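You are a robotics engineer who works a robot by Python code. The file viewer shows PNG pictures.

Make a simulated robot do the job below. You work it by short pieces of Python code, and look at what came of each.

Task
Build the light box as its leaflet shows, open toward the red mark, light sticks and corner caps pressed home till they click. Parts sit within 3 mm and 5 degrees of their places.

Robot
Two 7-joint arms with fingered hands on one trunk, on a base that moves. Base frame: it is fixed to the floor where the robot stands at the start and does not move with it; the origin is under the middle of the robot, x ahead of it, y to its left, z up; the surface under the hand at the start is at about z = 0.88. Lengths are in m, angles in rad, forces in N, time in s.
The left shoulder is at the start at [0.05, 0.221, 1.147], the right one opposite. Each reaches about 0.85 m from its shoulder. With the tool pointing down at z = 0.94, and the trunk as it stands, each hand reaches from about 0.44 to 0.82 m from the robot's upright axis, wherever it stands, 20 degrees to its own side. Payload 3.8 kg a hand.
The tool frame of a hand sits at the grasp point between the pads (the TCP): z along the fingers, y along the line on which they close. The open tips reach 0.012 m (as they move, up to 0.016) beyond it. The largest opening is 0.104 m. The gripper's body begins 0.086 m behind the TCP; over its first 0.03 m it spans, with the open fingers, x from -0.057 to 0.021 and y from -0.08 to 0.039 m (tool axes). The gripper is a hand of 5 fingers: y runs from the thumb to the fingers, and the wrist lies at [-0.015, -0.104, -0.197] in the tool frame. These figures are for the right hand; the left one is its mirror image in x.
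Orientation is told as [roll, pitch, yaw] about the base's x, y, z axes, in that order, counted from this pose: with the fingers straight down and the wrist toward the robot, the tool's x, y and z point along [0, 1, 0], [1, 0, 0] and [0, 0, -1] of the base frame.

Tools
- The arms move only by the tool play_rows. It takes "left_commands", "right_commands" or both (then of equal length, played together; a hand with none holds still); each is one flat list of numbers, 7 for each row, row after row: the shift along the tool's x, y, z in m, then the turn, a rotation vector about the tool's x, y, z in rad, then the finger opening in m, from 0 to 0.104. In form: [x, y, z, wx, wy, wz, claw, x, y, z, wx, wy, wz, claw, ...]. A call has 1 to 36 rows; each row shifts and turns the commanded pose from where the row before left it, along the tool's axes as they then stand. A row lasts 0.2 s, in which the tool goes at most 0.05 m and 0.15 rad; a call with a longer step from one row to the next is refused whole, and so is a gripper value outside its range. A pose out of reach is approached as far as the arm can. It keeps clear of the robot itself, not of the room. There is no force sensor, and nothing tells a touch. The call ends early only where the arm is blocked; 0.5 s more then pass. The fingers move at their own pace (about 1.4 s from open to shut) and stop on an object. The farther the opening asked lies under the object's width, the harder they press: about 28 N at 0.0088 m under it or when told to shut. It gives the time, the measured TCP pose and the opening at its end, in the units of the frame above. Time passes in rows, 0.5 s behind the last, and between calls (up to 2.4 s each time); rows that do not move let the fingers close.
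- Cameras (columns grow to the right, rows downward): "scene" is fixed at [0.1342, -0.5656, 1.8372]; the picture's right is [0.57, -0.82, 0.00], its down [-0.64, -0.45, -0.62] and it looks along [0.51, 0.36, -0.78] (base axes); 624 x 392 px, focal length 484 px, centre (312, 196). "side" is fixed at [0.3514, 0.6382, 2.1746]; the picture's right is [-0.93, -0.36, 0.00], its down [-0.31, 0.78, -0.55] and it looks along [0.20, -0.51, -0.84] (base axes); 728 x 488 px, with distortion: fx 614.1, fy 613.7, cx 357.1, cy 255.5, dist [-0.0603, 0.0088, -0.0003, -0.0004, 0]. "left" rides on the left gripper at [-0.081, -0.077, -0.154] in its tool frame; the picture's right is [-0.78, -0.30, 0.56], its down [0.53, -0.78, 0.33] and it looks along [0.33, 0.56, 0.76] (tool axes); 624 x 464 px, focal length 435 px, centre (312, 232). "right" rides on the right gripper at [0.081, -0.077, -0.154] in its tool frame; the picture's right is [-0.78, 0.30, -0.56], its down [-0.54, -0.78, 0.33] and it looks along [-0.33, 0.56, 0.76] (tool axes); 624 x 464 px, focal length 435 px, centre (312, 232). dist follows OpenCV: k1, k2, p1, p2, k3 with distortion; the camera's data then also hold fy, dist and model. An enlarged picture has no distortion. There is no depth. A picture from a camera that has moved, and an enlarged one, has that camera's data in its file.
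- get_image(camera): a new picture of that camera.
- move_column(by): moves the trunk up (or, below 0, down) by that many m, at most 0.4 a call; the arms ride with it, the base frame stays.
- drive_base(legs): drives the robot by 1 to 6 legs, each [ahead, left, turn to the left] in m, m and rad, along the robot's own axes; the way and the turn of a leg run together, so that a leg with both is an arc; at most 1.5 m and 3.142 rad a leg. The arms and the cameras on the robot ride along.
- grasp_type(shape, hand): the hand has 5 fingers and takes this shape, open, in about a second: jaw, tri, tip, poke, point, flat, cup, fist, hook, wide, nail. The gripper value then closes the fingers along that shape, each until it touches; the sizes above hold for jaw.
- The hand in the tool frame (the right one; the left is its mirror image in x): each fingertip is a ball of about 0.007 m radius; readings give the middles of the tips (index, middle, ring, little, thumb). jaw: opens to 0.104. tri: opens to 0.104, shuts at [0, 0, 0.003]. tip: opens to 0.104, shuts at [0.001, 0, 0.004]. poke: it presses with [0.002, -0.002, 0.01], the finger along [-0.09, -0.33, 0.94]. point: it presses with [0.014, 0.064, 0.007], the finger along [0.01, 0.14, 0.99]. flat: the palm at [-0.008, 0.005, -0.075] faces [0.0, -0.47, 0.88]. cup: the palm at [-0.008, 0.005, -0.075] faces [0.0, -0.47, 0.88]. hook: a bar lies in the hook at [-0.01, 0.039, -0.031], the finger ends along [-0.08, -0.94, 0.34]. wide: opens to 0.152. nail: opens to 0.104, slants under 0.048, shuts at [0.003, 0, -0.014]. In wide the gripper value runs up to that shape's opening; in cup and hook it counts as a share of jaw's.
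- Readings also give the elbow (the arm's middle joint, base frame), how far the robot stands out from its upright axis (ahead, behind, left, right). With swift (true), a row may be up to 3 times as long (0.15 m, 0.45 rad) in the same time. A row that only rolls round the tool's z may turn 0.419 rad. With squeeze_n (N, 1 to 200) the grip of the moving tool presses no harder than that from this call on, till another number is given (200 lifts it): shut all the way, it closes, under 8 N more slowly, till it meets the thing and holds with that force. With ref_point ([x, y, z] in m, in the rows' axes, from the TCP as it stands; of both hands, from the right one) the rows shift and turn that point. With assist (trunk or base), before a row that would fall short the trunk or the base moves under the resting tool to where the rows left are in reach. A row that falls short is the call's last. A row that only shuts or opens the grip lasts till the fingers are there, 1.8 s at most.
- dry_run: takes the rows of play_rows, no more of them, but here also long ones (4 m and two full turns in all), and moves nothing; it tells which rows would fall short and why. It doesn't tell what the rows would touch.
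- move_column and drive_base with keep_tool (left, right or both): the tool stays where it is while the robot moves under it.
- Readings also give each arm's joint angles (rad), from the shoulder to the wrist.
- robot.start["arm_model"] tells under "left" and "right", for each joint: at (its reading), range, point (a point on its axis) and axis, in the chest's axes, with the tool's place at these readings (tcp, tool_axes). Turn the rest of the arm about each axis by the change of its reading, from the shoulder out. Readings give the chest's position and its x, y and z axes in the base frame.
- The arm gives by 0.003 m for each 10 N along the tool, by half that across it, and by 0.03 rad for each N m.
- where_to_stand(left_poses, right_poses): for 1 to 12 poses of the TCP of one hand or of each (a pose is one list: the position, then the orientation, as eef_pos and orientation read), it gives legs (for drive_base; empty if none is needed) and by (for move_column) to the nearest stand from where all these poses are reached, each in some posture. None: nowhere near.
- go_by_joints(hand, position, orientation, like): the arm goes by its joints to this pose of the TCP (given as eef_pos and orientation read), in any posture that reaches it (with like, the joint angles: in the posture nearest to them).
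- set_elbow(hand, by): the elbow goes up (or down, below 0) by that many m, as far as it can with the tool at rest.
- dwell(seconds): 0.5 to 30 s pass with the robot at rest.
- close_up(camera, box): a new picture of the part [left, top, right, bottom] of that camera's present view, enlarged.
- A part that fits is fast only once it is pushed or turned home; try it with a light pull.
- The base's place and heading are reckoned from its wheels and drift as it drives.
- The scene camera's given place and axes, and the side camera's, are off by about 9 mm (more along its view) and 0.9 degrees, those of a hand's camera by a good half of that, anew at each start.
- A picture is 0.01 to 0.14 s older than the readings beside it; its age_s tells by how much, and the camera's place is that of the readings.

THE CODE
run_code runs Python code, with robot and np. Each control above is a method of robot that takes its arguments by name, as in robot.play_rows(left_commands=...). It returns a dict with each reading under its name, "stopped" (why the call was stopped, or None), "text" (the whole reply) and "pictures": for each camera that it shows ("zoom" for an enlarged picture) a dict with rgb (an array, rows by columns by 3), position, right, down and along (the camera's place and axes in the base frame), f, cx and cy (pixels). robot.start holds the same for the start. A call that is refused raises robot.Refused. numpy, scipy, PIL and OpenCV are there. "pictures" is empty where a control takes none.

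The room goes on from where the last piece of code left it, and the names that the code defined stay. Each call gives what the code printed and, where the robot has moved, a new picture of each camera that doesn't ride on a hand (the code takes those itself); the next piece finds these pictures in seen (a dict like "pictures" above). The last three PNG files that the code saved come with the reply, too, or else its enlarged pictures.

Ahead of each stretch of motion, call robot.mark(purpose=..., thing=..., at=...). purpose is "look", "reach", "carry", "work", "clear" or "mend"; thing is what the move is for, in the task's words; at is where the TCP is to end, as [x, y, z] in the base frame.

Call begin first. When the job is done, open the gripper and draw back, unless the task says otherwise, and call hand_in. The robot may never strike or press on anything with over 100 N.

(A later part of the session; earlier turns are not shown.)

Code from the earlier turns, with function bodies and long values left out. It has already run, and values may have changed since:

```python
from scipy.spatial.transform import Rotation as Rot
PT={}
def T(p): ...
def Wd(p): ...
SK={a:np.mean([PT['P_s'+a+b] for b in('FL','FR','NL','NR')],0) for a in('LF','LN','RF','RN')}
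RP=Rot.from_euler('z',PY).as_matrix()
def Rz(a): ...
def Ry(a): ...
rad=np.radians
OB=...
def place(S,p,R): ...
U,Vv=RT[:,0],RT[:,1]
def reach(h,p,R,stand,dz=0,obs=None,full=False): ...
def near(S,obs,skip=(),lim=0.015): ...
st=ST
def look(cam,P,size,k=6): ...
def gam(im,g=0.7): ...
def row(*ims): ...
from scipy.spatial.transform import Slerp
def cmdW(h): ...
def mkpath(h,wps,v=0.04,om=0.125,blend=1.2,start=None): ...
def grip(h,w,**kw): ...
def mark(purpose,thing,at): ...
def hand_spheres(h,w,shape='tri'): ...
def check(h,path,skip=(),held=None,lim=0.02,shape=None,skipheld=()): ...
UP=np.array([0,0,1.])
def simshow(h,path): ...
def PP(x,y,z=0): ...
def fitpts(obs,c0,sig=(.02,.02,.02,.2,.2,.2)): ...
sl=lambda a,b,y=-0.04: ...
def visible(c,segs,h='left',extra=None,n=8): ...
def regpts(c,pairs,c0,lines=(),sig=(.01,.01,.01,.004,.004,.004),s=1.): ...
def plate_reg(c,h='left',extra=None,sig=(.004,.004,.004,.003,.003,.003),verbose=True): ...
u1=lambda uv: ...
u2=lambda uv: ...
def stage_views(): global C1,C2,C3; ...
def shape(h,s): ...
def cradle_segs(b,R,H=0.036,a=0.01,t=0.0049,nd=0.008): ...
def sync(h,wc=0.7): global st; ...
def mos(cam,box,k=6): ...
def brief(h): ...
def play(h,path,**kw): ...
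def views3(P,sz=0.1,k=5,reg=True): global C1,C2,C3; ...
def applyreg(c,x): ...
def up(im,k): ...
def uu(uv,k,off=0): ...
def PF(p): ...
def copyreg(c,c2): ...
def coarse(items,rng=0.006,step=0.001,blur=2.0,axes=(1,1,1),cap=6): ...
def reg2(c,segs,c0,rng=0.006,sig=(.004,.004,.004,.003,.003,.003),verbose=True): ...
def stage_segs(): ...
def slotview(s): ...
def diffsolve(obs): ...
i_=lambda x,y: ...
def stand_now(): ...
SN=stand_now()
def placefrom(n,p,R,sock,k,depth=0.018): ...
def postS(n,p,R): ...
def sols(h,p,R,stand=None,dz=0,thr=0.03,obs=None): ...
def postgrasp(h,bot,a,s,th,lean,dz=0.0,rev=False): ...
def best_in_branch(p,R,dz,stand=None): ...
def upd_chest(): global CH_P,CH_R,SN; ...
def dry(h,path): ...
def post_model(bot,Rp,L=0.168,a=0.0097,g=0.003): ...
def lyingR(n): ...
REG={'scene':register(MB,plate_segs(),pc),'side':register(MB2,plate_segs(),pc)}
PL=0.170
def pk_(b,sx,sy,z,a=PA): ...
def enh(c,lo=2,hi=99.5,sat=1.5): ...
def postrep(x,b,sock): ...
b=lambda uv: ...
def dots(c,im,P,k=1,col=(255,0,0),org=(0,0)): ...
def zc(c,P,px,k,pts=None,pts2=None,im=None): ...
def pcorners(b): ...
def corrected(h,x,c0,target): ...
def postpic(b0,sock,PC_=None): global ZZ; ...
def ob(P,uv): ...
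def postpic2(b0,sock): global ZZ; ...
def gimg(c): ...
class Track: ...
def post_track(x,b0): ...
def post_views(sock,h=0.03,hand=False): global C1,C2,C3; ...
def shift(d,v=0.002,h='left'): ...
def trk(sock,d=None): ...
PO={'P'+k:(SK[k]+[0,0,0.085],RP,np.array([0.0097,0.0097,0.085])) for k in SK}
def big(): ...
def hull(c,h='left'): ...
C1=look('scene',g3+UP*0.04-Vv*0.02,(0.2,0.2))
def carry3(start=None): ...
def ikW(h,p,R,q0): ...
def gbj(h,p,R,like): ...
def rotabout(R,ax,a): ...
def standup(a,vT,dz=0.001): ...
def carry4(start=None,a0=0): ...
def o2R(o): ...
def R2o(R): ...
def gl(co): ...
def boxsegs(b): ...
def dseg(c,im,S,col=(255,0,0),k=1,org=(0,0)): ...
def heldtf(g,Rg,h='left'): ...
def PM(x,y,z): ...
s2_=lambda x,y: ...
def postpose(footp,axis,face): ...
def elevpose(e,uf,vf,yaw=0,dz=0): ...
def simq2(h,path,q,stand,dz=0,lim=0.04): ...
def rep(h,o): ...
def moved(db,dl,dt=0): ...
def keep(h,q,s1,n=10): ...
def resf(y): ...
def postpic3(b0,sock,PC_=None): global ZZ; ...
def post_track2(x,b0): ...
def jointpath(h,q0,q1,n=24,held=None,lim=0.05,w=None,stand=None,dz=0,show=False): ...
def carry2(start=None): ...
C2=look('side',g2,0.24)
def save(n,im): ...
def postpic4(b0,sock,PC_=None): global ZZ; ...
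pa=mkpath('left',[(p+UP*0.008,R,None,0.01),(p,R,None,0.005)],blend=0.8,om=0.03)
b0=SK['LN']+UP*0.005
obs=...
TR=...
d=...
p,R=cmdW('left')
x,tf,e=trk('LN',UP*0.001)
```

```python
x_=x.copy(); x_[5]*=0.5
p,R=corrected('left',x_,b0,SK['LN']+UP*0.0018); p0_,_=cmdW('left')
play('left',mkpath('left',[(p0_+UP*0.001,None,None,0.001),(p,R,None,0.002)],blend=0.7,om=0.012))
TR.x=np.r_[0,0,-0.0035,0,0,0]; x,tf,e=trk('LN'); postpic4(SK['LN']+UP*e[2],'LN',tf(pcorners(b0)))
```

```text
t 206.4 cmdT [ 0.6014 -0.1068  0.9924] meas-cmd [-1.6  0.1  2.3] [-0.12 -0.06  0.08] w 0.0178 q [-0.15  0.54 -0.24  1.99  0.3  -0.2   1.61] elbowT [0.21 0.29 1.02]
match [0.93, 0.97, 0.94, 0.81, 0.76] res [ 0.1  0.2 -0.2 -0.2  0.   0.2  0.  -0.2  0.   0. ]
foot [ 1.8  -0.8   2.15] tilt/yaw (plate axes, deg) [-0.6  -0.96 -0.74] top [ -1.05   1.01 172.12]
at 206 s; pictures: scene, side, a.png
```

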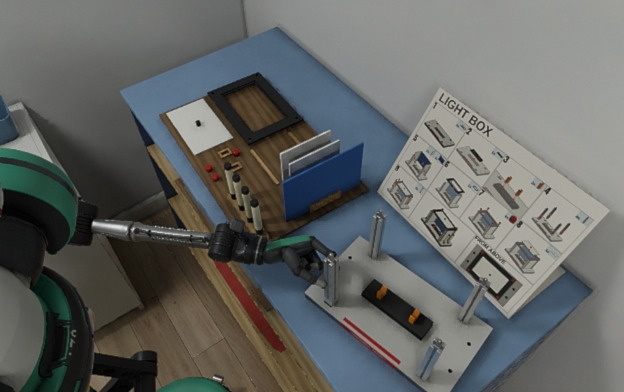

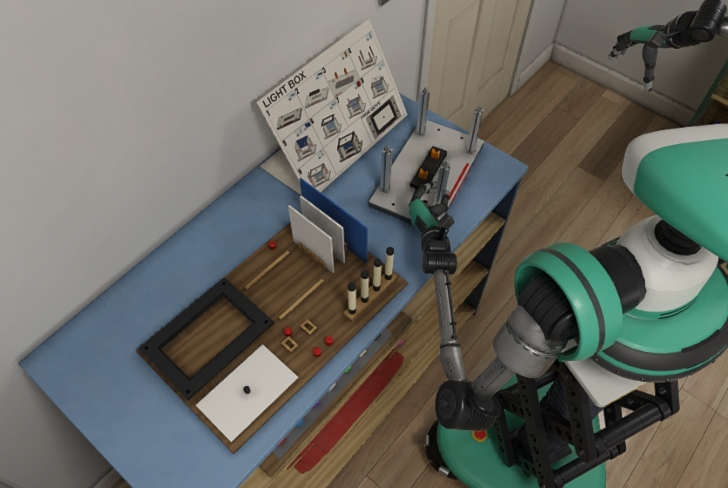

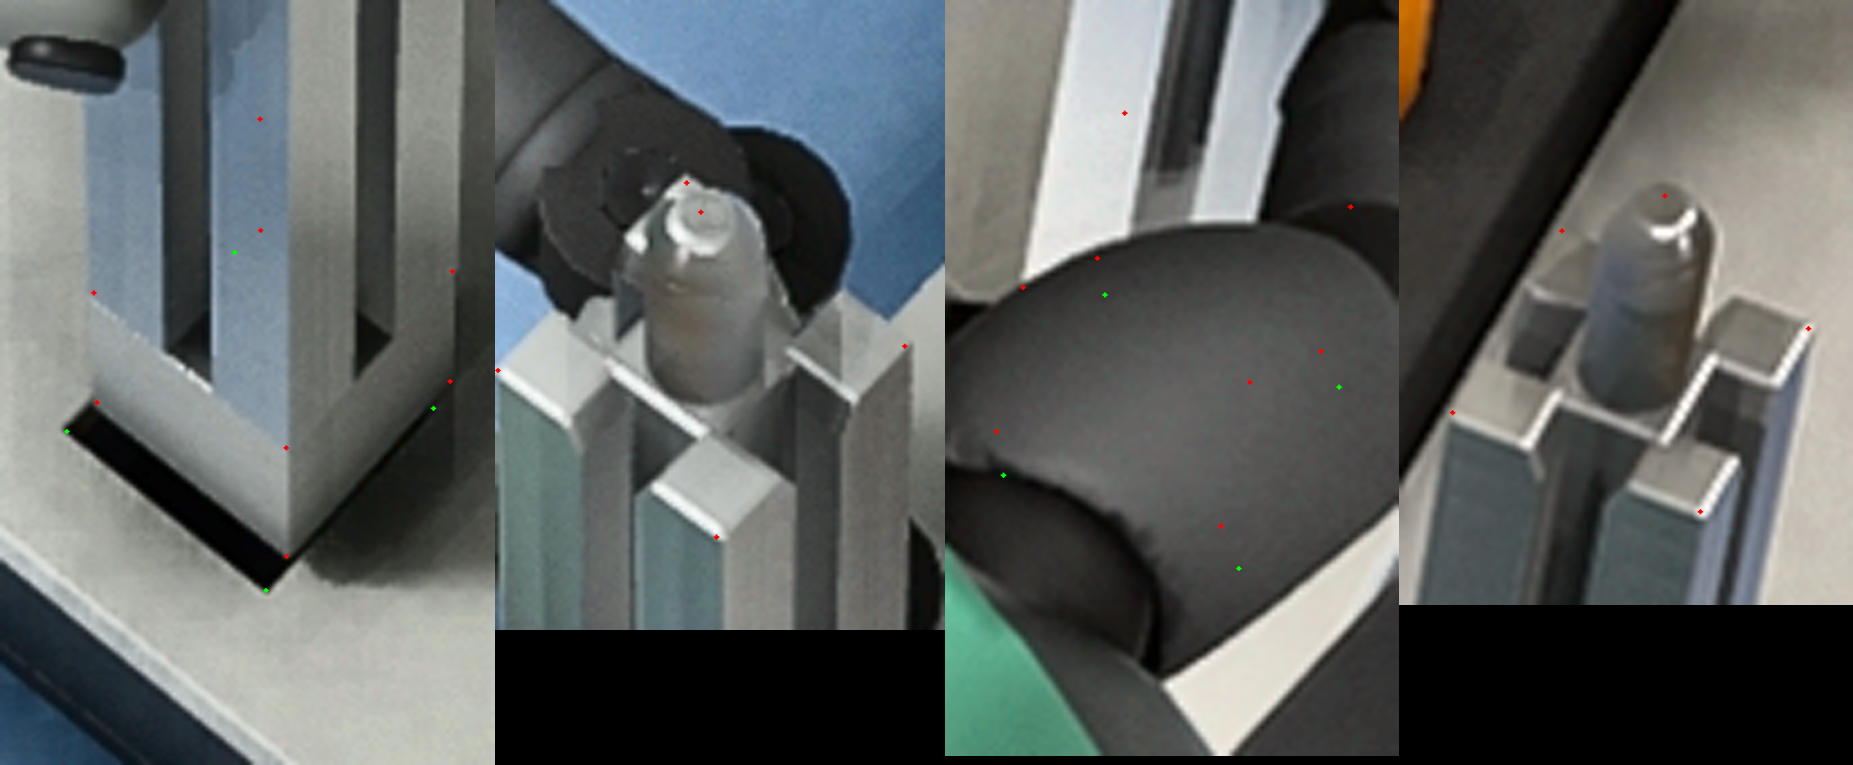

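```python
d=np.array([-e[0],-e[1],0.001-e[2]]); shift(d,0.0012); x,tf,e=trk('LN',d)
for i in range(4):
    if e[2]<-0.0018: break
    m_=np.abs((e@RP)[:2]).max()
    if m_>0.0006 and e[2]<0.0002: break
    d=np.array([-e[0]*0.7,-e[1]*0.7,-0.0018 if m_<0.0005 else 0]); shift(d,0.001); x,tf,e=trk('LN',d)
postpic4(SK['LN']+UP*e[2],'LN',tf(pcorners(b0)))
```

```text
t 207.5 cmdT [ 0.5995 -0.1065  0.9912] meas-cmd [-1.2 -1.7  2.1] [-0.07 -0.05 -0.03] w 0.0178 q [-0.16  0.53 -0.24  1.99  0.3  -0.2   1.61] elbowT [0.21 0.29 1.01]
match [0.92, 0.96, 0.94, 0.77, 0.67] res [ 0.1  0.3 -0.1 -0.3 -0.1  0.4 -0.1 -0.3 -0.2 -0.2]
foot [ 0.04 -0.78  1.55] tilt/yaw (plate axes, deg) [-0.82 -1.08 -0.68] top [ -3.15   1.68 171.51]
t 208.1 cmdT [ 0.5993 -0.106   0.9912] meas-cmd [-0.3 -0.9  3. ] [-0.11 -0.15  0.02] w 0.0178 q [-0.16  0.54 -0.24  1.99  0.3  -0.2   1.61] elbowT [0.2  0.29 1.02]
match [0.93, 0.94, 0.95, 0.77, 0.67] res [ 0.1  0.2 -0.1 -0.2  0.1  0.2  0.  -0.3  0.1  0.1]
foot [0.21 0.   1.31] tilt/yaw (plate axes, deg) [-0.75 -1.16 -0.95] top [ -3.2    2.25 171.27]
t 209.0 cmdT [ 0.5992 -0.106   0.9894] meas-cmd [-0.3 -0.9  3. ] [-0.09 -0.13 -0.01] w 0.0178 q [-0.16  0.54 -0.24  1.99  0.3  -0.2   1.6 ] elbowT [0.2  0.29 1.01]
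match [0.91, 0.94, 0.96, 0.77, 0.66] res [ 0.   0.3 -0.1 -0.3 -0.1  0.3  0.1 -0.3  0.   0. ]
foot [-0.3   0.08  0.73] tilt/yaw (plate axes, deg) [-0.85 -1.13 -1.28] top [ -3.61   2.63 170.68]
t 209.9 cmdT [ 0.5994 -0.106   0.9876] meas-cmd [-1.  -1.8  2.2] [-0.09 -0.09 -0.03] w 0.0178 q [-0.15  0.53 -0.24  1.98  0.3  -0.19  1.6 ] elbowT [0.21 0.29 1.01]
match [0.89, 0.94, 0.95, 0.77, 0.67] res [ 0.   0.3 -0.  -0.3  0.1  0.4  0.  -0.5  0.1  0.1]
foot [ 0.86 -0.25 -1.42] tilt/yaw (plate axes, deg) [-0.83 -1.15 -1.  ] top [ -2.52   2.23 168.52]
at 210 s; pictures: scene, side, a.png
```

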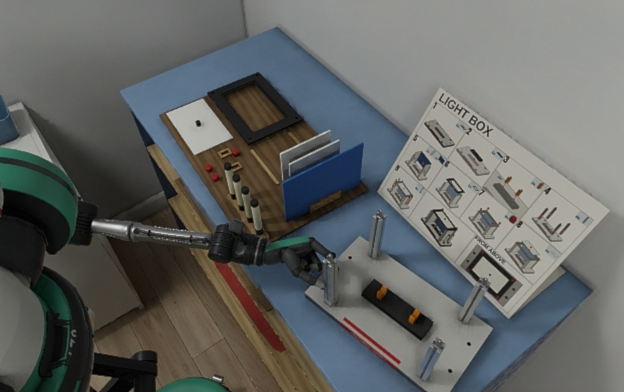

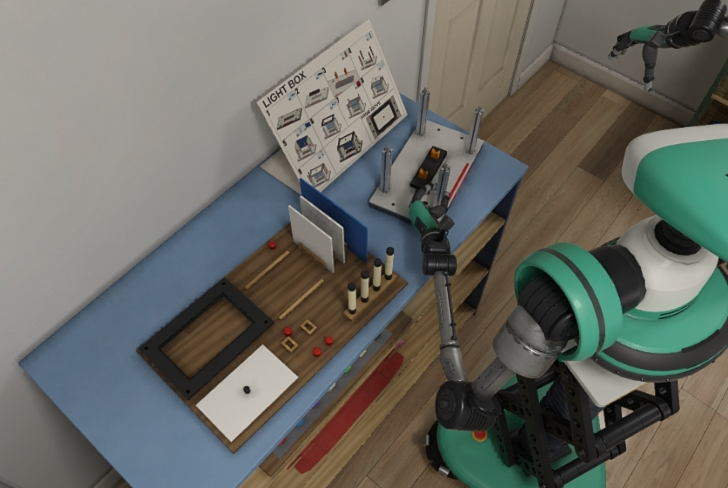

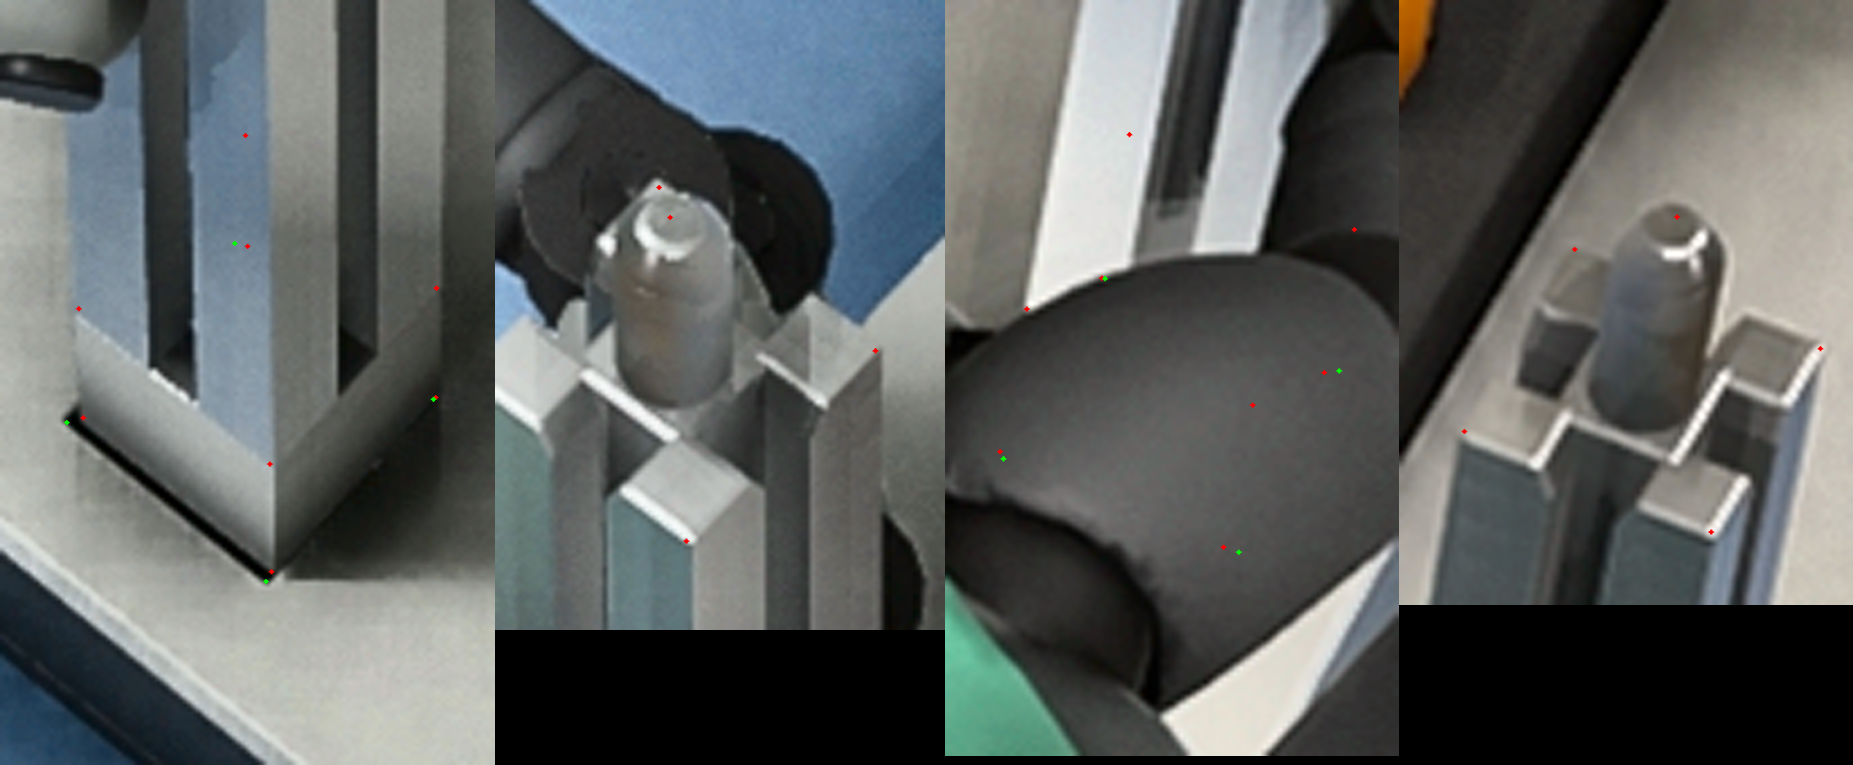

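```python
d=RP@np.array([-0.0003,0.0001,-0.003]); shift(d,0.0015); x,tf,e=trk('LN',d)
if e[2]<-0.003:
    d=RP@np.array([0.001,-0.001,-0.0185-e[2]]); p,R=cmdW('left'); check('left',[(p+d,R,0.04)],lim=0.03); shift(d,0.004); x,tf,e=trk('LN',np.array([0,0,d[2]]))
    if e[2]<-0.014:
        mark('clear','last post',cmdW('left')[0]); grip('left',0.042); post_views('LN',-0.02)
postpic4(SK['LN']+UP*(e[2] if e[2]>-0.014 else -0.02),'LN')
```

```text
t 211.0 cmdT [ 0.5991 -0.106   0.9846] meas-cmd [-0.7 -1.6  2. ] [-0.16 -0.03  0.01] w 0.0177 q [-0.16  0.53 -0.25  1.98  0.3  -0.18  1.6 ] elbowT [0.21 0.29 1.01]
match [0.85, 0.9, 0.96, 0.77, 0.71] res [ 0.1  0.4 -0.1 -0.4 -0.1  0.4  0.1 -0.4 -0.  -0. ]
foot [ 0.59  0.2  -4.51] tilt/yaw (plate axes, deg) [-0.93 -1.35 -1.14] top [ -3.4    2.99 165.42]
1 rows; near: {'plate': (18.5, 0)}
t 212.3 cmdT [ 0.6003 -0.1067  0.9706] meas-cmd [ 0.  -2.   3.3] [-0.14 -0.   -0.03] w 0.0177 q [-0.15  0.53 -0.26  1.93  0.3  -0.15  1.59] elbowT [0.21 0.29 1.02]
match [0.78, 0.75, 0.97, 0.79, 0.71] res [ 0.1 -0.5 -0.1  0.5  0.1 -0.5  0.2  0.3  0.4  0.3]
foot [  0.87   0.57 -17.93] tilt/yaw (plate axes, deg) [-0.18 -0.47  0.43] top [ -0.54   1.09 152.07]
t 214.0 cmdT [ 0.6003 -0.1067  0.9706] meas-cmd [ 0.  -2.1  3. ] [-0.17 -0.11 -0.03] w 0.0417 q [-0.15  0.52 -0.26  1.93  0.3  -0.14  1.59] elbowT [0.21 0.29 1.01]
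at 214 s; pictures: scene, side, a.png
```

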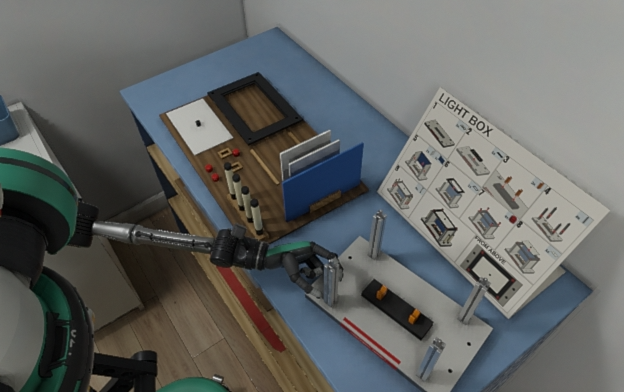

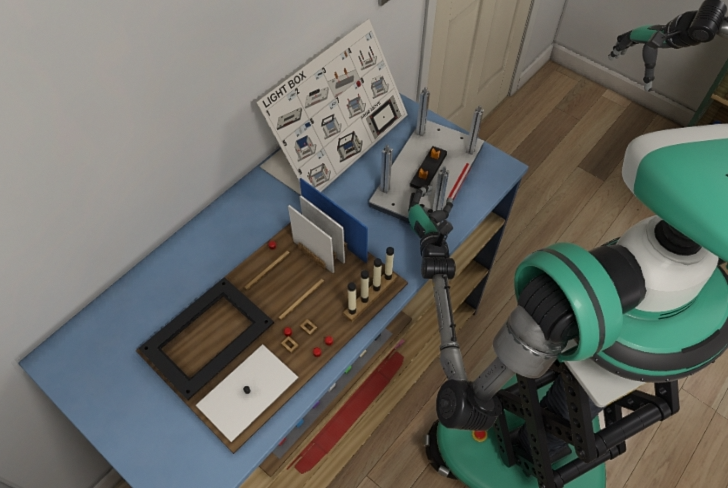

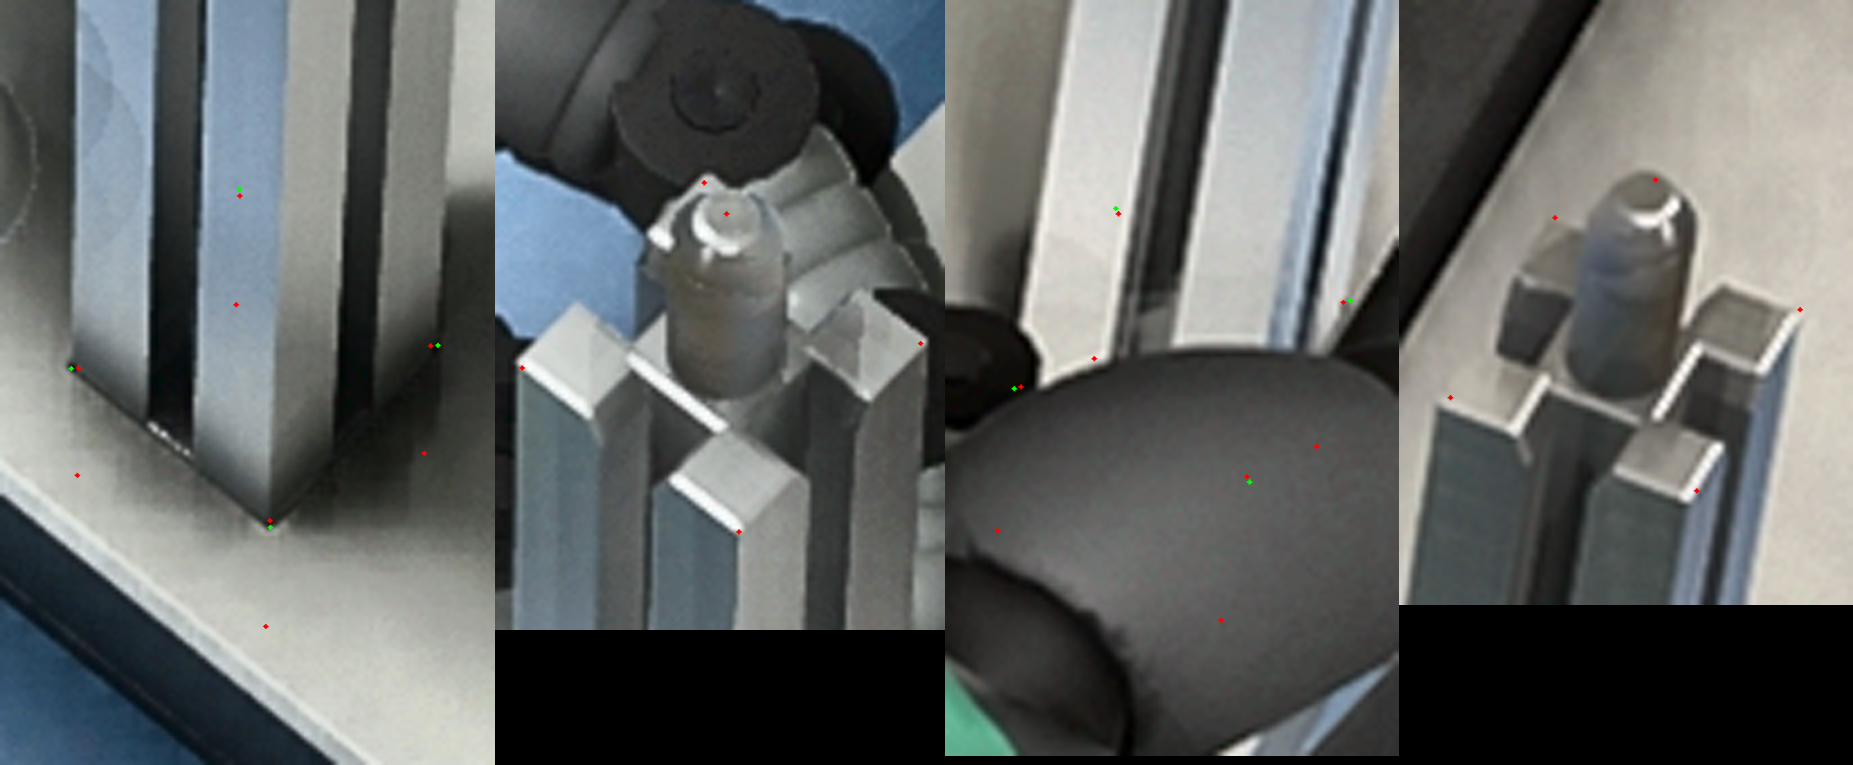

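```python
OB['PLN']=PO['PLN']
c=mos('scene',[380,85,612,320],6); save('leaf.png',gam(c['rgb'],0.9))
C1=look('scene',Wd([0.745,0.155,0.97]),(0.30,0.30)); C2=look('side',Wd([0.745,0.155,0.97]),(0.28,0.30)); applyreg(C1,REG['scene']); applyreg(C2,REG['side'])
save('a.png',row(enh(C1),enh(C2))); print(C1['rgb'].shape,C2['rgb'].shape)
for n in('w1N','w1F','w2N','w2F','bN','bF'): print(n,T(PT[n]))
for n in('w1','w2','blue','rack'): print(n,T(OB[n][0]),OB[n][2])
```

```text
(744, 744, 3) (744, 696, 3)
w1N [0.6744 0.1941 1.0395]
w1F [0.8113 0.1936 1.0394]
w2N [0.6748 0.1559 1.0402]
w2F [0.8113 0.1559 1.0392]
bN [0.6351 0.118  1.0394]
bF [0.8513 0.1178 1.0395]
w1 [0.7429 0.1939 0.9626] [0.0686 0.0021 0.0766]
w2 [0.7429 0.1558 0.9626] [0.0686 0.0021 0.0766]
blue [0.7431 0.1179 0.9626] [0.1082 0.0022 0.0766]
rack [0.7439 0.156  0.8991] [0.0444 0.0474 0.0131]
at 214 s; pictures: leaf.png, a.png
```

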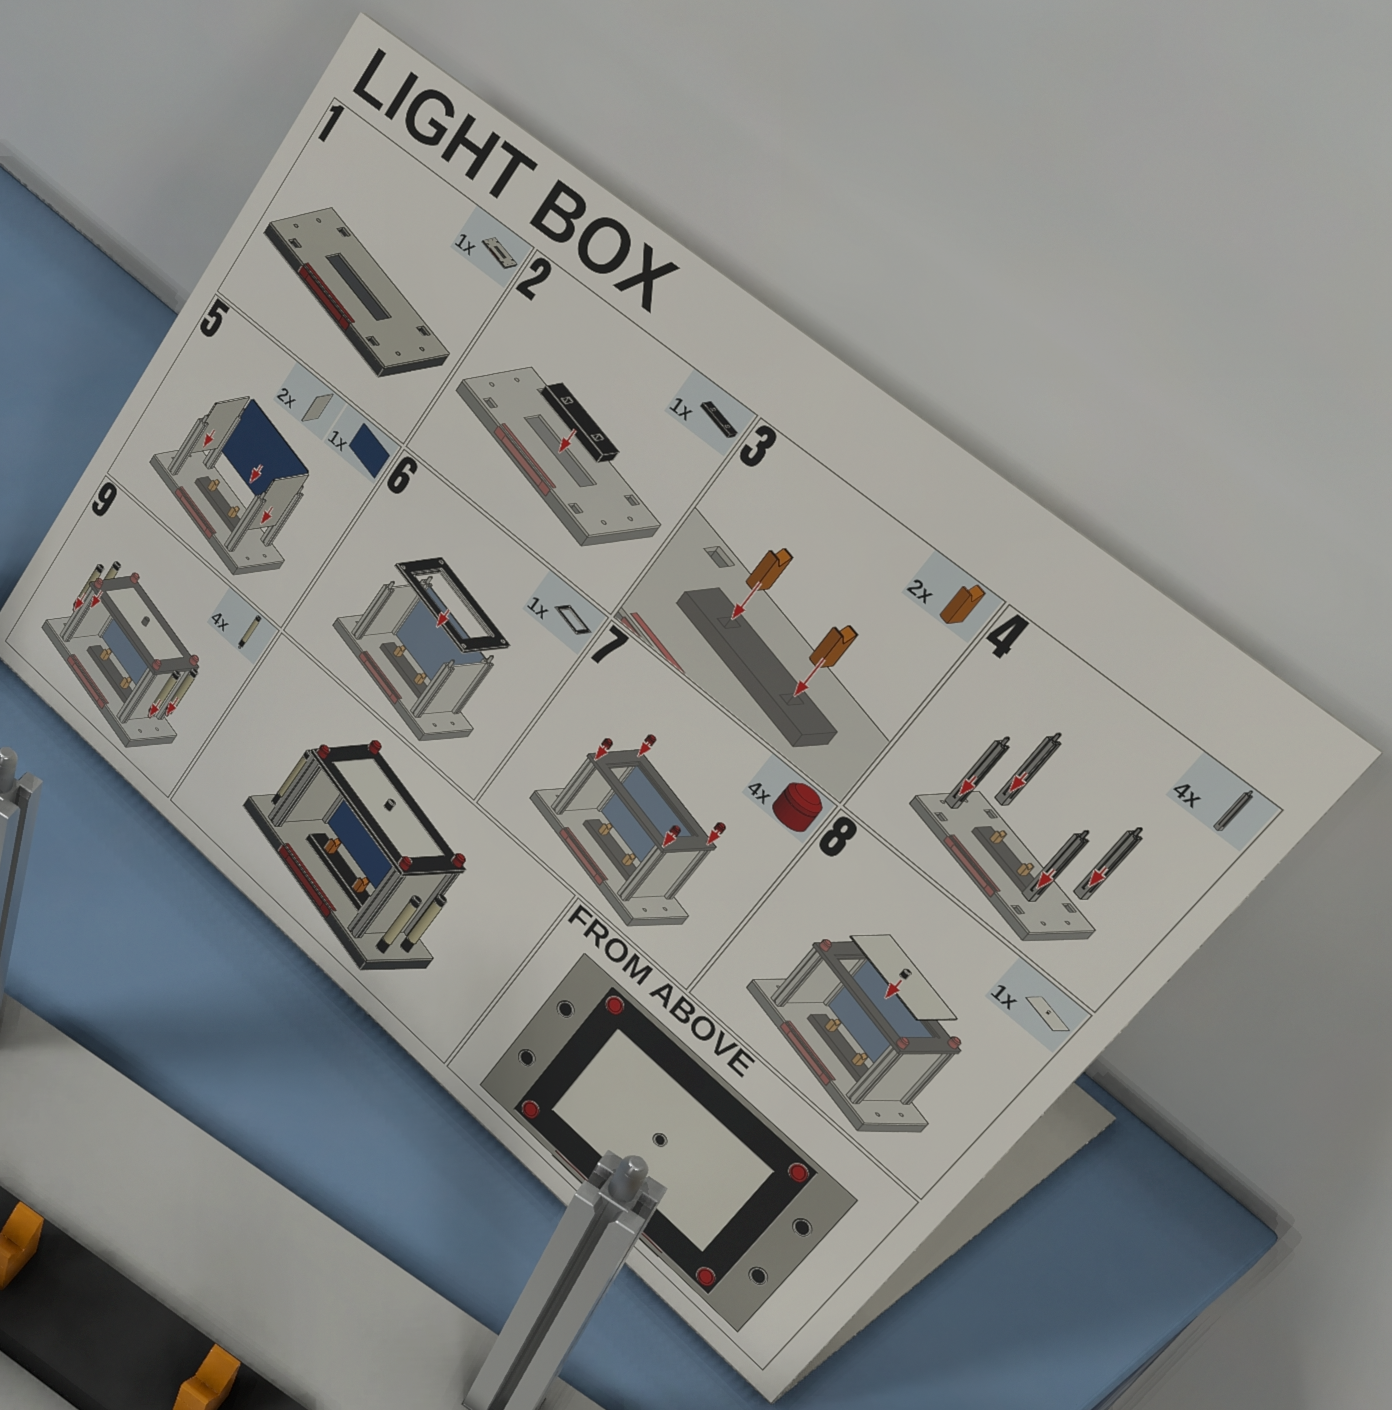

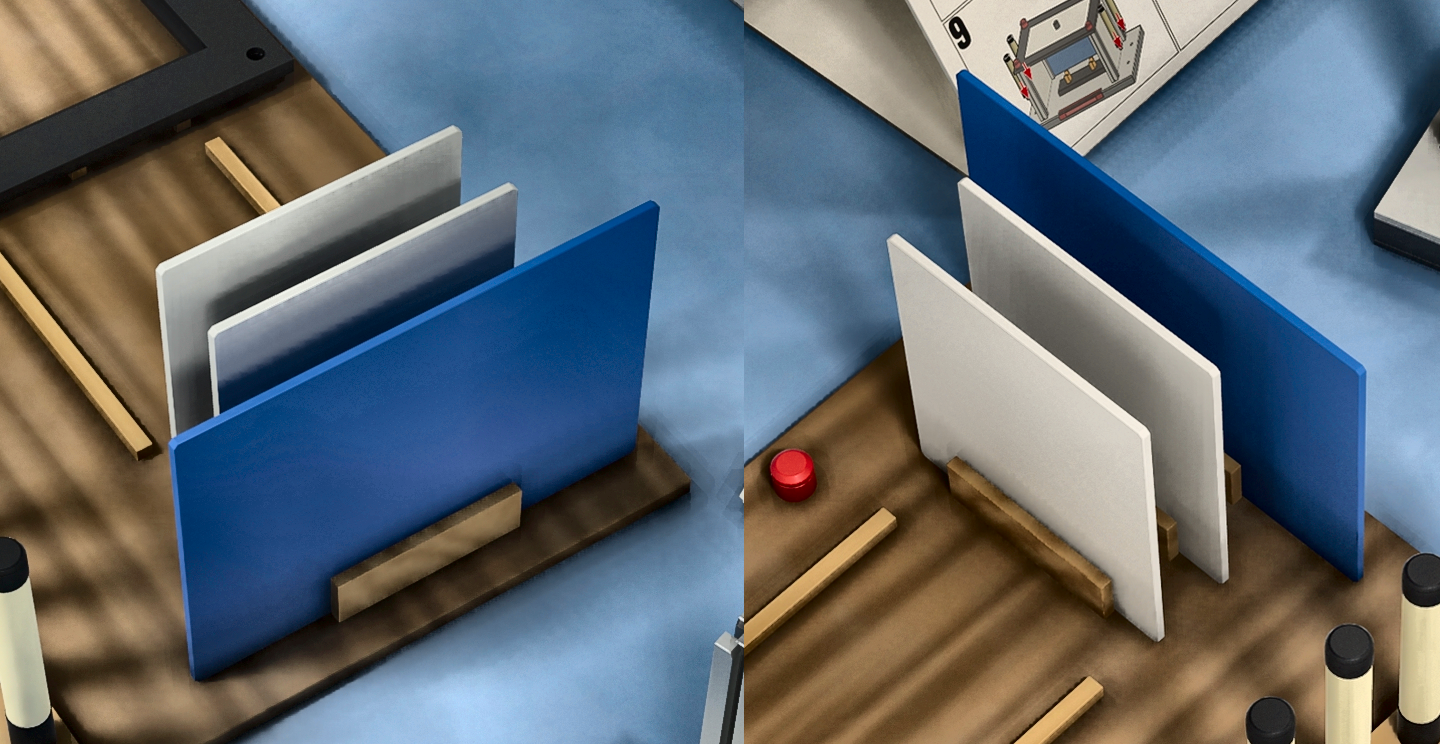

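```python
def panel_pts(c0,Rb,W,H=0.148,t=0.004):
    """c0: middle of the bottom edge; Rb columns: along, across, up"""
    return np.array([c0+Rb@[sx*W/2,sy*t/2,z] for sx in(1,-1) for sy in(1,-1) for z in(0,H)])
RTm=np.stack([U,Vv,UP],1)
PAN={'blue':(Wd([0.7432,0.1179,0.8915]),0.2185),'w2':(Wd([0.743,0.1559,0.8915]),0.1385),'w1':(Wd([0.743,0.1939,0.8915]),0.1385)}
L1=[];L2=[]
c0,W_=PAN['blue']; P_=panel_pts(c0,RTm,W_)
for sx,z in((-1,0.148),(1,0.148),(-1,0),(1,0)):
    L1.append(zc(C1,c0+U*sx*W_/2+UP*z,(22,22),10,P_)); L2.append(zc(C2,c0+U*sx*W_/2+UP*z,(22,22),10,P_) if (sx,z)!=(1,0) else np.zeros((440,440,3),np.uint8))
c0,W_=PAN['w1']; P_=panel_pts(c0,RTm,W_); L3=[zc(c,c0+U*sx*W_/2+UP*z,(22,22),10,P_) for c,sx,z in((C1,-1,.148),(C1,1,.148),(C2,-1,.148),(C2,-1,0))]
save('a.png',np.vstack([row(*L1),row(*L2),row(*L3)]))
```

```text
at 214 s; pictures: a.png
```

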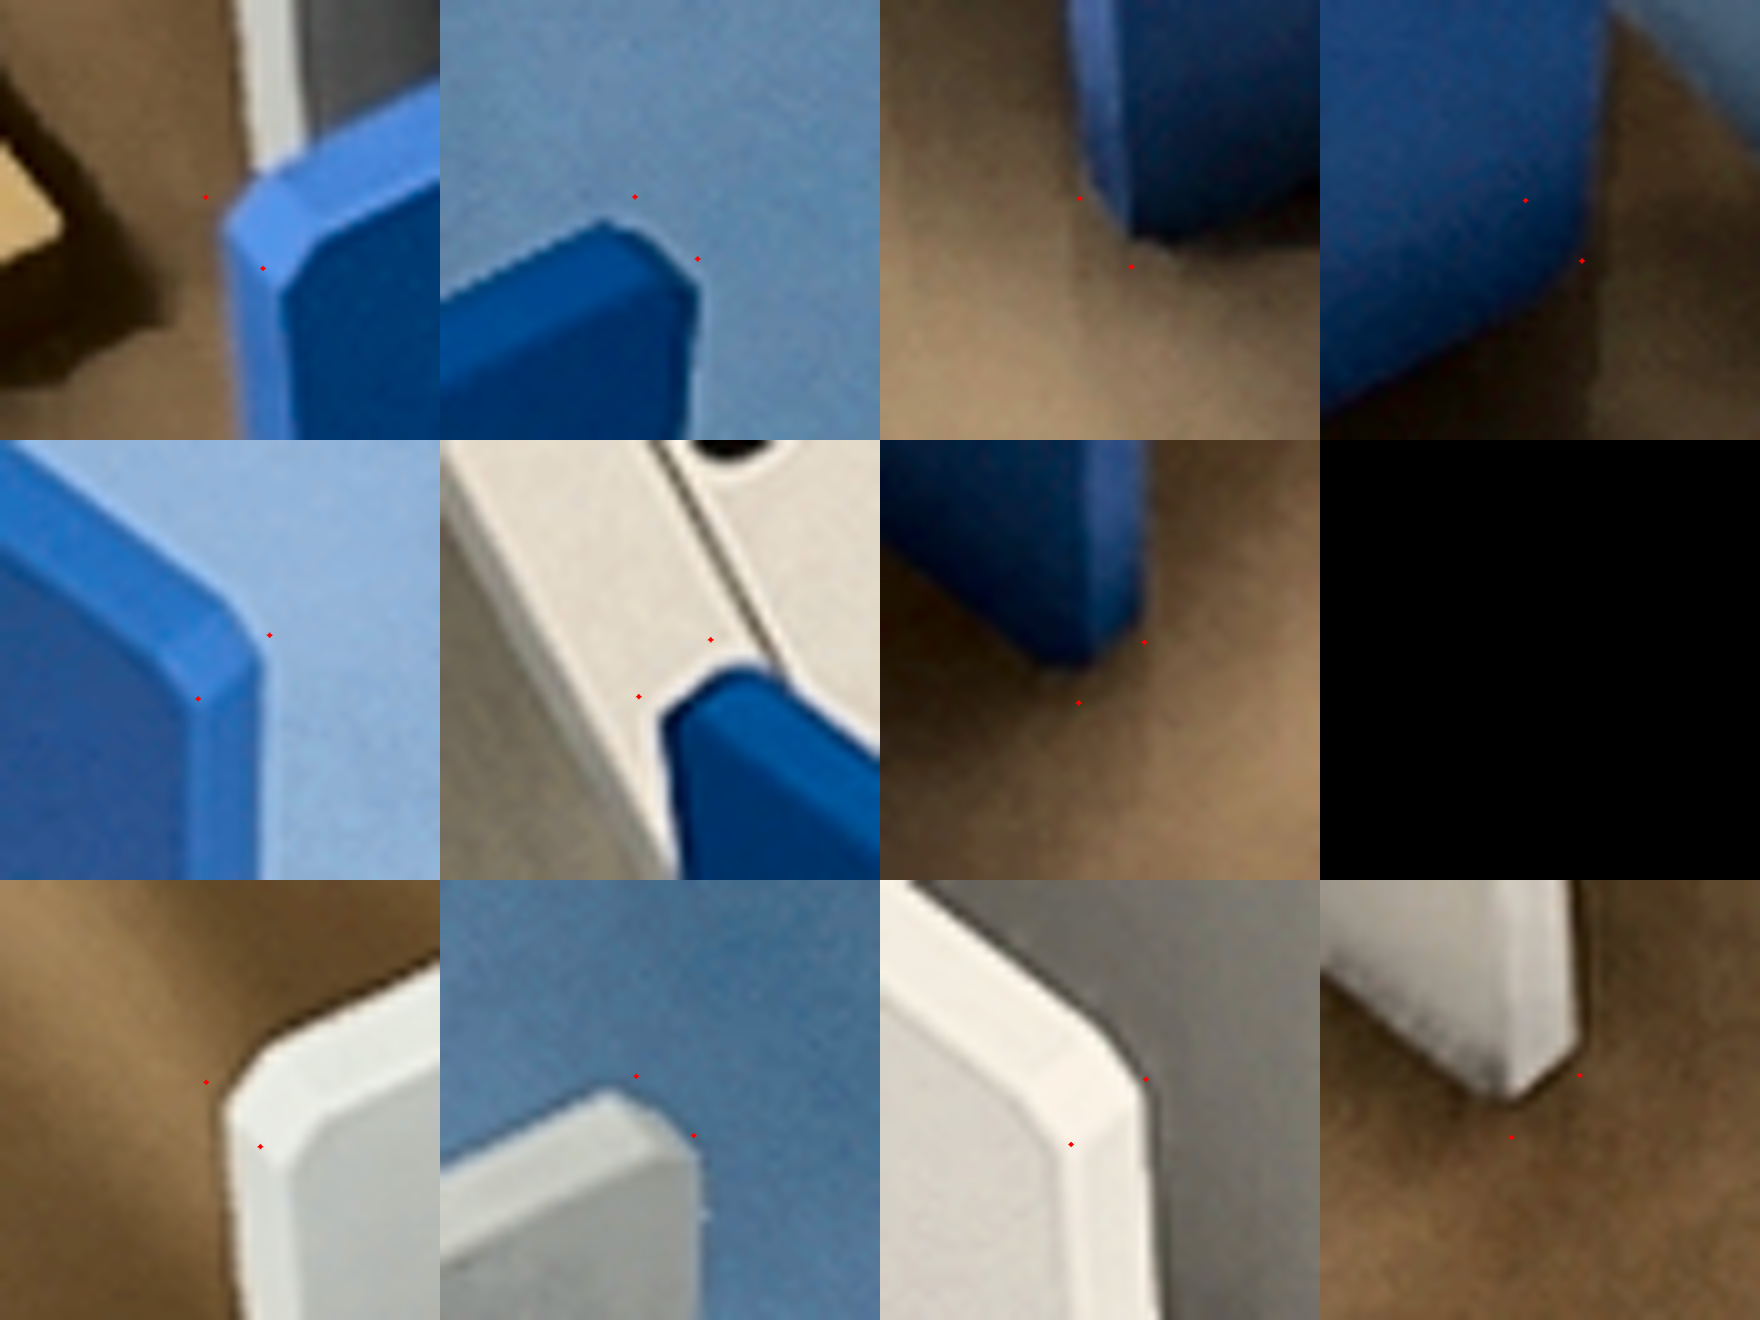

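```python
PAN={'blue':(Wd([0.7434,0.1179,0.8915]),0.218),'w2':(Wd([0.7432,0.1559,0.8915]),0.138),'w1':(Wd([0.7432,0.1939,0.8915]),0.138)}; PH=0.148
SLOTP={'B':(PP(0.075,0,0),RP@Rz(np.pi/2)),'L':(PP(0,0.115,0),RP.copy()),'R':(PP(0,-0.115,0),RP.copy())}
print(PF(SLOTP['B'][0]))
def pangrasp(c0,Rb,th,flip=False,dep=0.014,off=0.0):
    """tool x along +Rb[:,0] (or against it), tilted by th in the panel's plane; th>0 brings the wrist toward -x of the tool"""
    x=Rb[:,0]*(-1 if flip else 1); z=-UP; R=np.stack([x,np.cross(z,x),z],1)@Ry(th)
    return c0+Rb[:,0]*off+UP*(PH-dep)-R@[0,0,0.0035],R
g,Rg=pangrasp(PAN['blue'][0],RTm,rad(30)); print(T(g+Rg@[0.015,-0.104,-0.197]),T(g))
for dz in(0,0.1):
  for db in(0,-0.09):
    s_=moved(db,0)
    for th in(-20,0,15,30,45):
        o=[]
        for c0,Rb,fl in((PAN['blue'][0],RTm,False),(*SLOTP['B'],False),(*SLOTP['B'],True),(*SLOTP['L'],False),(*SLOTP['R'],False)):
            g,Rg=pangrasp(c0,Rb,rad(th),fl); o.append((round(float(reach('left',g,Rg,s_,dz,big())[0]),2),round(float(reach('left',g+UP*0.18,Rg,s_,dz,big())[0]),2)))
        print(dz,db,th,o)
```

```text
[75. -0.  0.]
[0.6561 0.2219 1.2066] [0.7417 0.1179 1.0285]
0 0 -20 [(-1.0, -1.0), (0.84, 0.79), (-1.0, -1.0), (0.81, 0.6), (-1.0, -1.0)]
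0 0 0 [(0.72, 0.48), (0.53, 0.39), (-1.0, -1.0), (1.02, 0.82), (-1.0, -1.0)]
0 0 15 [(0.97, 0.7), (-1.0, -1.0), (-1.0, -1.0), (0.81, 0.89), (0.37, -1.0)]
0 0 30 [(0.94, 0.91), (-1.0, -1.0), (-1.0, -1.0), (0.64, 0.71), (0.5, 0.44)]
0 0 45 [(0.76, 0.75), (-1.0, -1.0), (-1.0, -1.0), (0.52, 0.54), (0.53, 0.51)]
0 -0.09 -20 [(0.51, 0.31), (0.8, 0.69), (-1.0, -1.0), (0.88, 0.66), (0.57, 0.38)]
0 -0.09 0 [(0.81, 0.59), (0.6, 0.53), (-1.0, -1.0), (0.6, 0.71), (0.72, 0.65)]
0 -0.09 15 [(0.8, 0.77), (0.48, 0.39), (-1.0, -1.0), (0.42, 0.53), (0.75, 0.7)]
0 -0.09 30 [(0.6, 0.64), (0.33, 0.24), (0.41, -1.0), (0.28, 0.36), (0.75, 0.72)]
0 -0.09 45 [(0.45, 0.44), (-1.0, -1.0), (0.61, 0.44), (0.18, 0.21), (0.72, 0.71)]
0.1 0 -20 [(-1.0, -1.0), (0.78, 0.84), (-1.0, -1.0), (0.88, 0.72), (-1.0, -1.0)]
0.1 0 0 [(0.75, 0.63), (0.44, 0.53), (-1.0, -1.0), (1.11, 0.93), (-1.0, -1.0)]
0.1 0 15 [(1.09, 0.84), (-1.0, -1.0), (-1.0, -1.0), (0.89, 0.81), (-1.0, 0.36)]
0.1 0 30 [(1.06, 0.92), (-1.0, -1.0), (-1.0, -1.0), (0.74, 0.63), (0.41, 0.5)]
0.1 0 45 [(0.91, 0.71), (-1.0, -1.0), (-1.0, -1.0), (0.65, 0.49), (0.44, 0.54)]
0.1 -0.09 -20 [(0.61, 0.41), (0.86, 0.72), (-1.0, -1.0), (0.97, 0.8), (0.26, 0.58)]
0.1 -0.09 0 [(0.95, 0.68), (0.67, 0.58), (-1.0, -1.0), (0.68, 0.61), (0.67, 0.71)]
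0.1 -0.09 15 [(0.9, 0.79), (0.55, 0.45), (-1.0, -1.0), (0.51, 0.43), (0.71, 0.75)]
0.1 -0.09 30 [(0.72, 0.57), (0.26, 0.32), (-1.0, 0.34), (0.39, 0.27), (0.71, 0.75)]
0.1 -0.09 45 [(0.6, 0.4), (-1.0, -1.0), (0.4, 0.56), (0.33, 0.14), (0.67, 0.73)]
at 214 s; pictures: none, as the robot has not moved
```

```python
def panS(n,g,Rg):
    c0,W_=PAN[n]; S=np.array([[*(c0+U*a_+UP*z),0.003] for a_ in np.linspace(-W_/2+0.002,W_/2-0.002,12) for z in np.linspace(0.003,PH-0.003,8)]); return np.c_[(S[:,:3]-g)@Rg,S[:,3]]
gB,RB=pangrasp(PAN['blue'][0],RTm,rad(0)); pp,RR=pangrasp(*SLOTP['B'],0)
for w in(0.02,0.024,0.03): print(w,near(place(hand_spheres('left',w,'tri'),gB,RB),OB,lim=0.03))
print(near(place(hand_spheres('left',0.03,'tri'),pp,RR),OB,lim=0.04))
p,R=cmdW('left'); Rm=Slerp([0,1],Rot.from_matrix([R,RB])); print(np.degrees(Rot.from_matrix(RB@R.T).magnitude()))
wps=[(p+RP@[-0.004,0.035,0.02],R,None,0.025),(p+RP@[0,0.05,0.13],Rm(0.08).as_matrix(),None),(Wd([0.68,0.03,1.14]),Rm(0.55).as_matrix(),0.03),(gB+UP*0.09,RB,0.024),(gB+UP*0.035,RB,None,0.03)]
pa=mkpath('left',wps,v=0.042,om=0.13); check('left',pa,lim=0.04); o=simq2('left',pa,st['left_joint angles'],SN); rep('left',o)
for i,a_ in enumerate(o): print(i,a_[0].round(2),round(a_[1],4),a_[2],a_[3].round(3))
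sols('left',gB,RB); print(); sols('left',pp+UP*0.17,RR)
```

```text
0.02 {'w2': 5.7, 'blue': 7.3}
0.024 {'w2': 4.2, 'blue': 9.3}
0.03 {'w2': 1.9, 'blue': 12.3}
{}
120.02185677657933
24 rows; near: {'PLN': (9.6, 0), 'plate': (20.0, 0), 's4': (30.1, 3), 'w2': (19.2, 23), 'blue': (19.7, 23)}
err 0.0001 {} end [ 1.31  0.96 -1.05  0.96 -1.25  1.49  1.89] marg [0.89 0.93 1.51 0.28 1.6  0.44 0.25] maxstep 0.63 elbow [0.44 0.29 1.23]
0 [-0.16  0.53 -0.26  1.93  0.3  -0.13  1.59] 0.0 {} [0.217 0.289 1.016]
1 [-0.2   0.57 -0.23  1.98  0.32 -0.14  1.61] 0.0 {} [0.212 0.302 1.023]
2 [-0.26  0.64 -0.18  2.05  0.35 -0.15  1.63] 0.0 {} [0.21  0.323 1.037]
3 [-0.26  0.75 -0.13  2.14  0.39 -0.21  1.66] 0.0 {} [0.224 0.345 1.057]
4 [-0.25  0.89 -0.07  2.22  0.47 -0.25  1.7 ] 0.0001 {} [0.246 0.369 1.087]
5 [-0.23  1.08 -0.04  2.23  0.57 -0.22  1.72] 0.0 {} [0.271 0.392 1.13 ]
6 [-0.17  1.32 -0.11  2.16  0.67 -0.06  1.71] 0.0 {} [0.3   0.408 1.192]
7 [ 0.27  1.5  -0.56  2.08  0.44  0.09  2.  ] 0.0001 {} [0.321 0.409 1.244]
8 [ 0.71  1.51 -0.94  1.99 -0.18  0.22  2.56] 0.0001 {} [0.327 0.406 1.251]
9 [ 0.81  1.49 -0.98  1.9  -0.42  0.36  2.71] 0.0 {} [0.333 0.402 1.249]
10 [ 0.88  1.44 -0.97  1.8  -0.56  0.52  2.75] 0.0001 {} [0.342 0.396 1.244]
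11 [ 0.94  1.39 -0.96  1.7  -0.65  0.68  2.74] 0.0 {} [0.353 0.388 1.239]
12 [ 1.    1.33 -0.95  1.59 -0.74  0.84  2.7 ] 0.0 {} [0.367 0.378 1.234]
13 [ 1.06  1.27 -0.94  1.48 -0.81  0.98  2.63] 0.0 {} [0.38  0.366 1.231]
14 [ 1.12  1.22 -0.94  1.39 -0.88  1.1   2.55] 0.0 {} [0.391 0.355 1.229]
15 [ 1.17  1.16 -0.95  1.3  -0.94  1.22  2.46] 0.0 {} [0.403 0.343 1.23 ]
16 [ 1.23  1.11 -0.96  1.21 -1.01  1.32  2.37] 0.0 {} [0.413 0.331 1.232]
17 [ 1.28  1.06 -0.98  1.13 -1.08  1.41  2.26] 0.0 {} [0.423 0.319 1.236]
18 [ 1.33  1.02 -1.    1.06 -1.15  1.48  2.16] 0.0 {} [0.431 0.308 1.241]
19 [ 1.38  0.98 -1.02  0.99 -1.21  1.54  2.04] 0.0 {} [0.438 0.297 1.246]
20 [ 1.39  0.96 -1.04  0.96 -1.26  1.56  1.95] 0.0 {} [0.442 0.291 1.247]
21 [ 1.35  0.96 -1.05  0.96 -1.26  1.52  1.91] 0.0 {} [0.44  0.293 1.239]
22 [ 1.31  0.96 -1.05  0.96 -1.25  1.49  1.89] 0.0 {} [0.439 0.293 1.232]
23 [ 1.31  0.96 -1.05  0.96 -1.25  1.49  1.89] 0.0 {} [0.438 0.293 1.231]
   0 0.18 [ 0.94  0.56  0.02  0.95  1.01 -1.83 -1.35] [0.44 0.22 1.14]
   0 0.57 [ 1.23  0.95 -1.03  0.95  1.88 -1.44 -1.3 ] [0.44 0.29 1.22]
   0 0.04 [ 1.95  0.87 -2.44  0.95  2.82 -1.16 -1.58] [0.45 0.28 1.32]
   0 0.24 [ 1.63  0.01  1.79  0.95 -1.18 -1.77 -2.13] [0.47 0.07 1.27]
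   0 0.11 [ 0.95  0.46  0.2   0.95  0.81 -1.9  -1.4 ] [0.44 0.2  1.14]
   1 0.18 [ 0.94  0.56  0.02  0.95 -2.13  1.83  1.8 ] [0.44 0.22 1.14]
   1 0.57 [ 1.23  0.95 -1.03  0.95 -1.26  1.44  1.84] [0.44 0.29 1.22]
   1 0.12 [ 1.95  0.87 -2.44  0.95 -0.32  1.16  1.56] [0.45 0.28 1.32]
   1 0.24 [1.63 0.01 1.79 0.95 1.97 1.77 1.01] [0.47 0.07 1.27]
   1 0.11 [ 0.95  0.46  0.2   0.95 -2.33  1.9   1.74] [0.44 0.2  1.14]
   3 0.04 [-1.11  2.35  0.45  0.95 -0.09  1.14  1.46] [0.45 0.26 1.34]
   3 0.07 [-1.08  2.4   0.34  0.95  0.02  1.14  1.41] [0.45 0.25 1.34]
   3 0.09 [-1.07  2.45  0.24  0.95  0.14  1.14  1.36] [0.45 0.24 1.35]
   3 0.07 [-1.05  2.5   0.14  0.95  0.25  1.15  1.32] [0.46 0.23 1.36]

   0 0.1 [ 1.58 -0.31  0.18  0.5  -0.68 -1.57  0.74] [ 0.42 -0.03  1.29]
   0 0.28 [ 1.61 -0.12 -0.52  0.5   0.04 -1.62  0.89] [ 0.44 -0.    1.3 ]
   0 0.4 [ 1.75 -0.   -1.23  0.5   0.76 -1.55  1.04] [0.44 0.02 1.33]
   0 0.4 [ 1.94 -0.   -1.94  0.5   1.47 -1.4   1.12] [0.44 0.02 1.36]
   0 0.07 [ 1.59 -0.33  0.28  0.5  -0.78 -1.55  0.72] [ 0.41 -0.03  1.29]
   1 0.1 [ 1.58 -0.31  0.18  0.5   2.47  1.57 -2.41] [ 0.42 -0.03  1.29]
   1 0.17 [ 1.68 -0.04 -0.92  0.5  -2.69  1.59 -2.16] [0.44 0.01 1.31]
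   1 0.41 [ 1.81  0.01 -1.43  0.5  -2.18  1.52 -2.07] [0.44 0.02 1.33]
   1 0.4 [ 1.94 -0.   -1.94  0.5  -1.67  1.4  -2.02] [0.44 0.02 1.36]
   1 0.13 [ 2.05 -0.08 -2.44  0.5  -1.16  1.29 -2.04] [0.42 0.01 1.38]
at 214 s; pictures: none, as the robot has not moved
```

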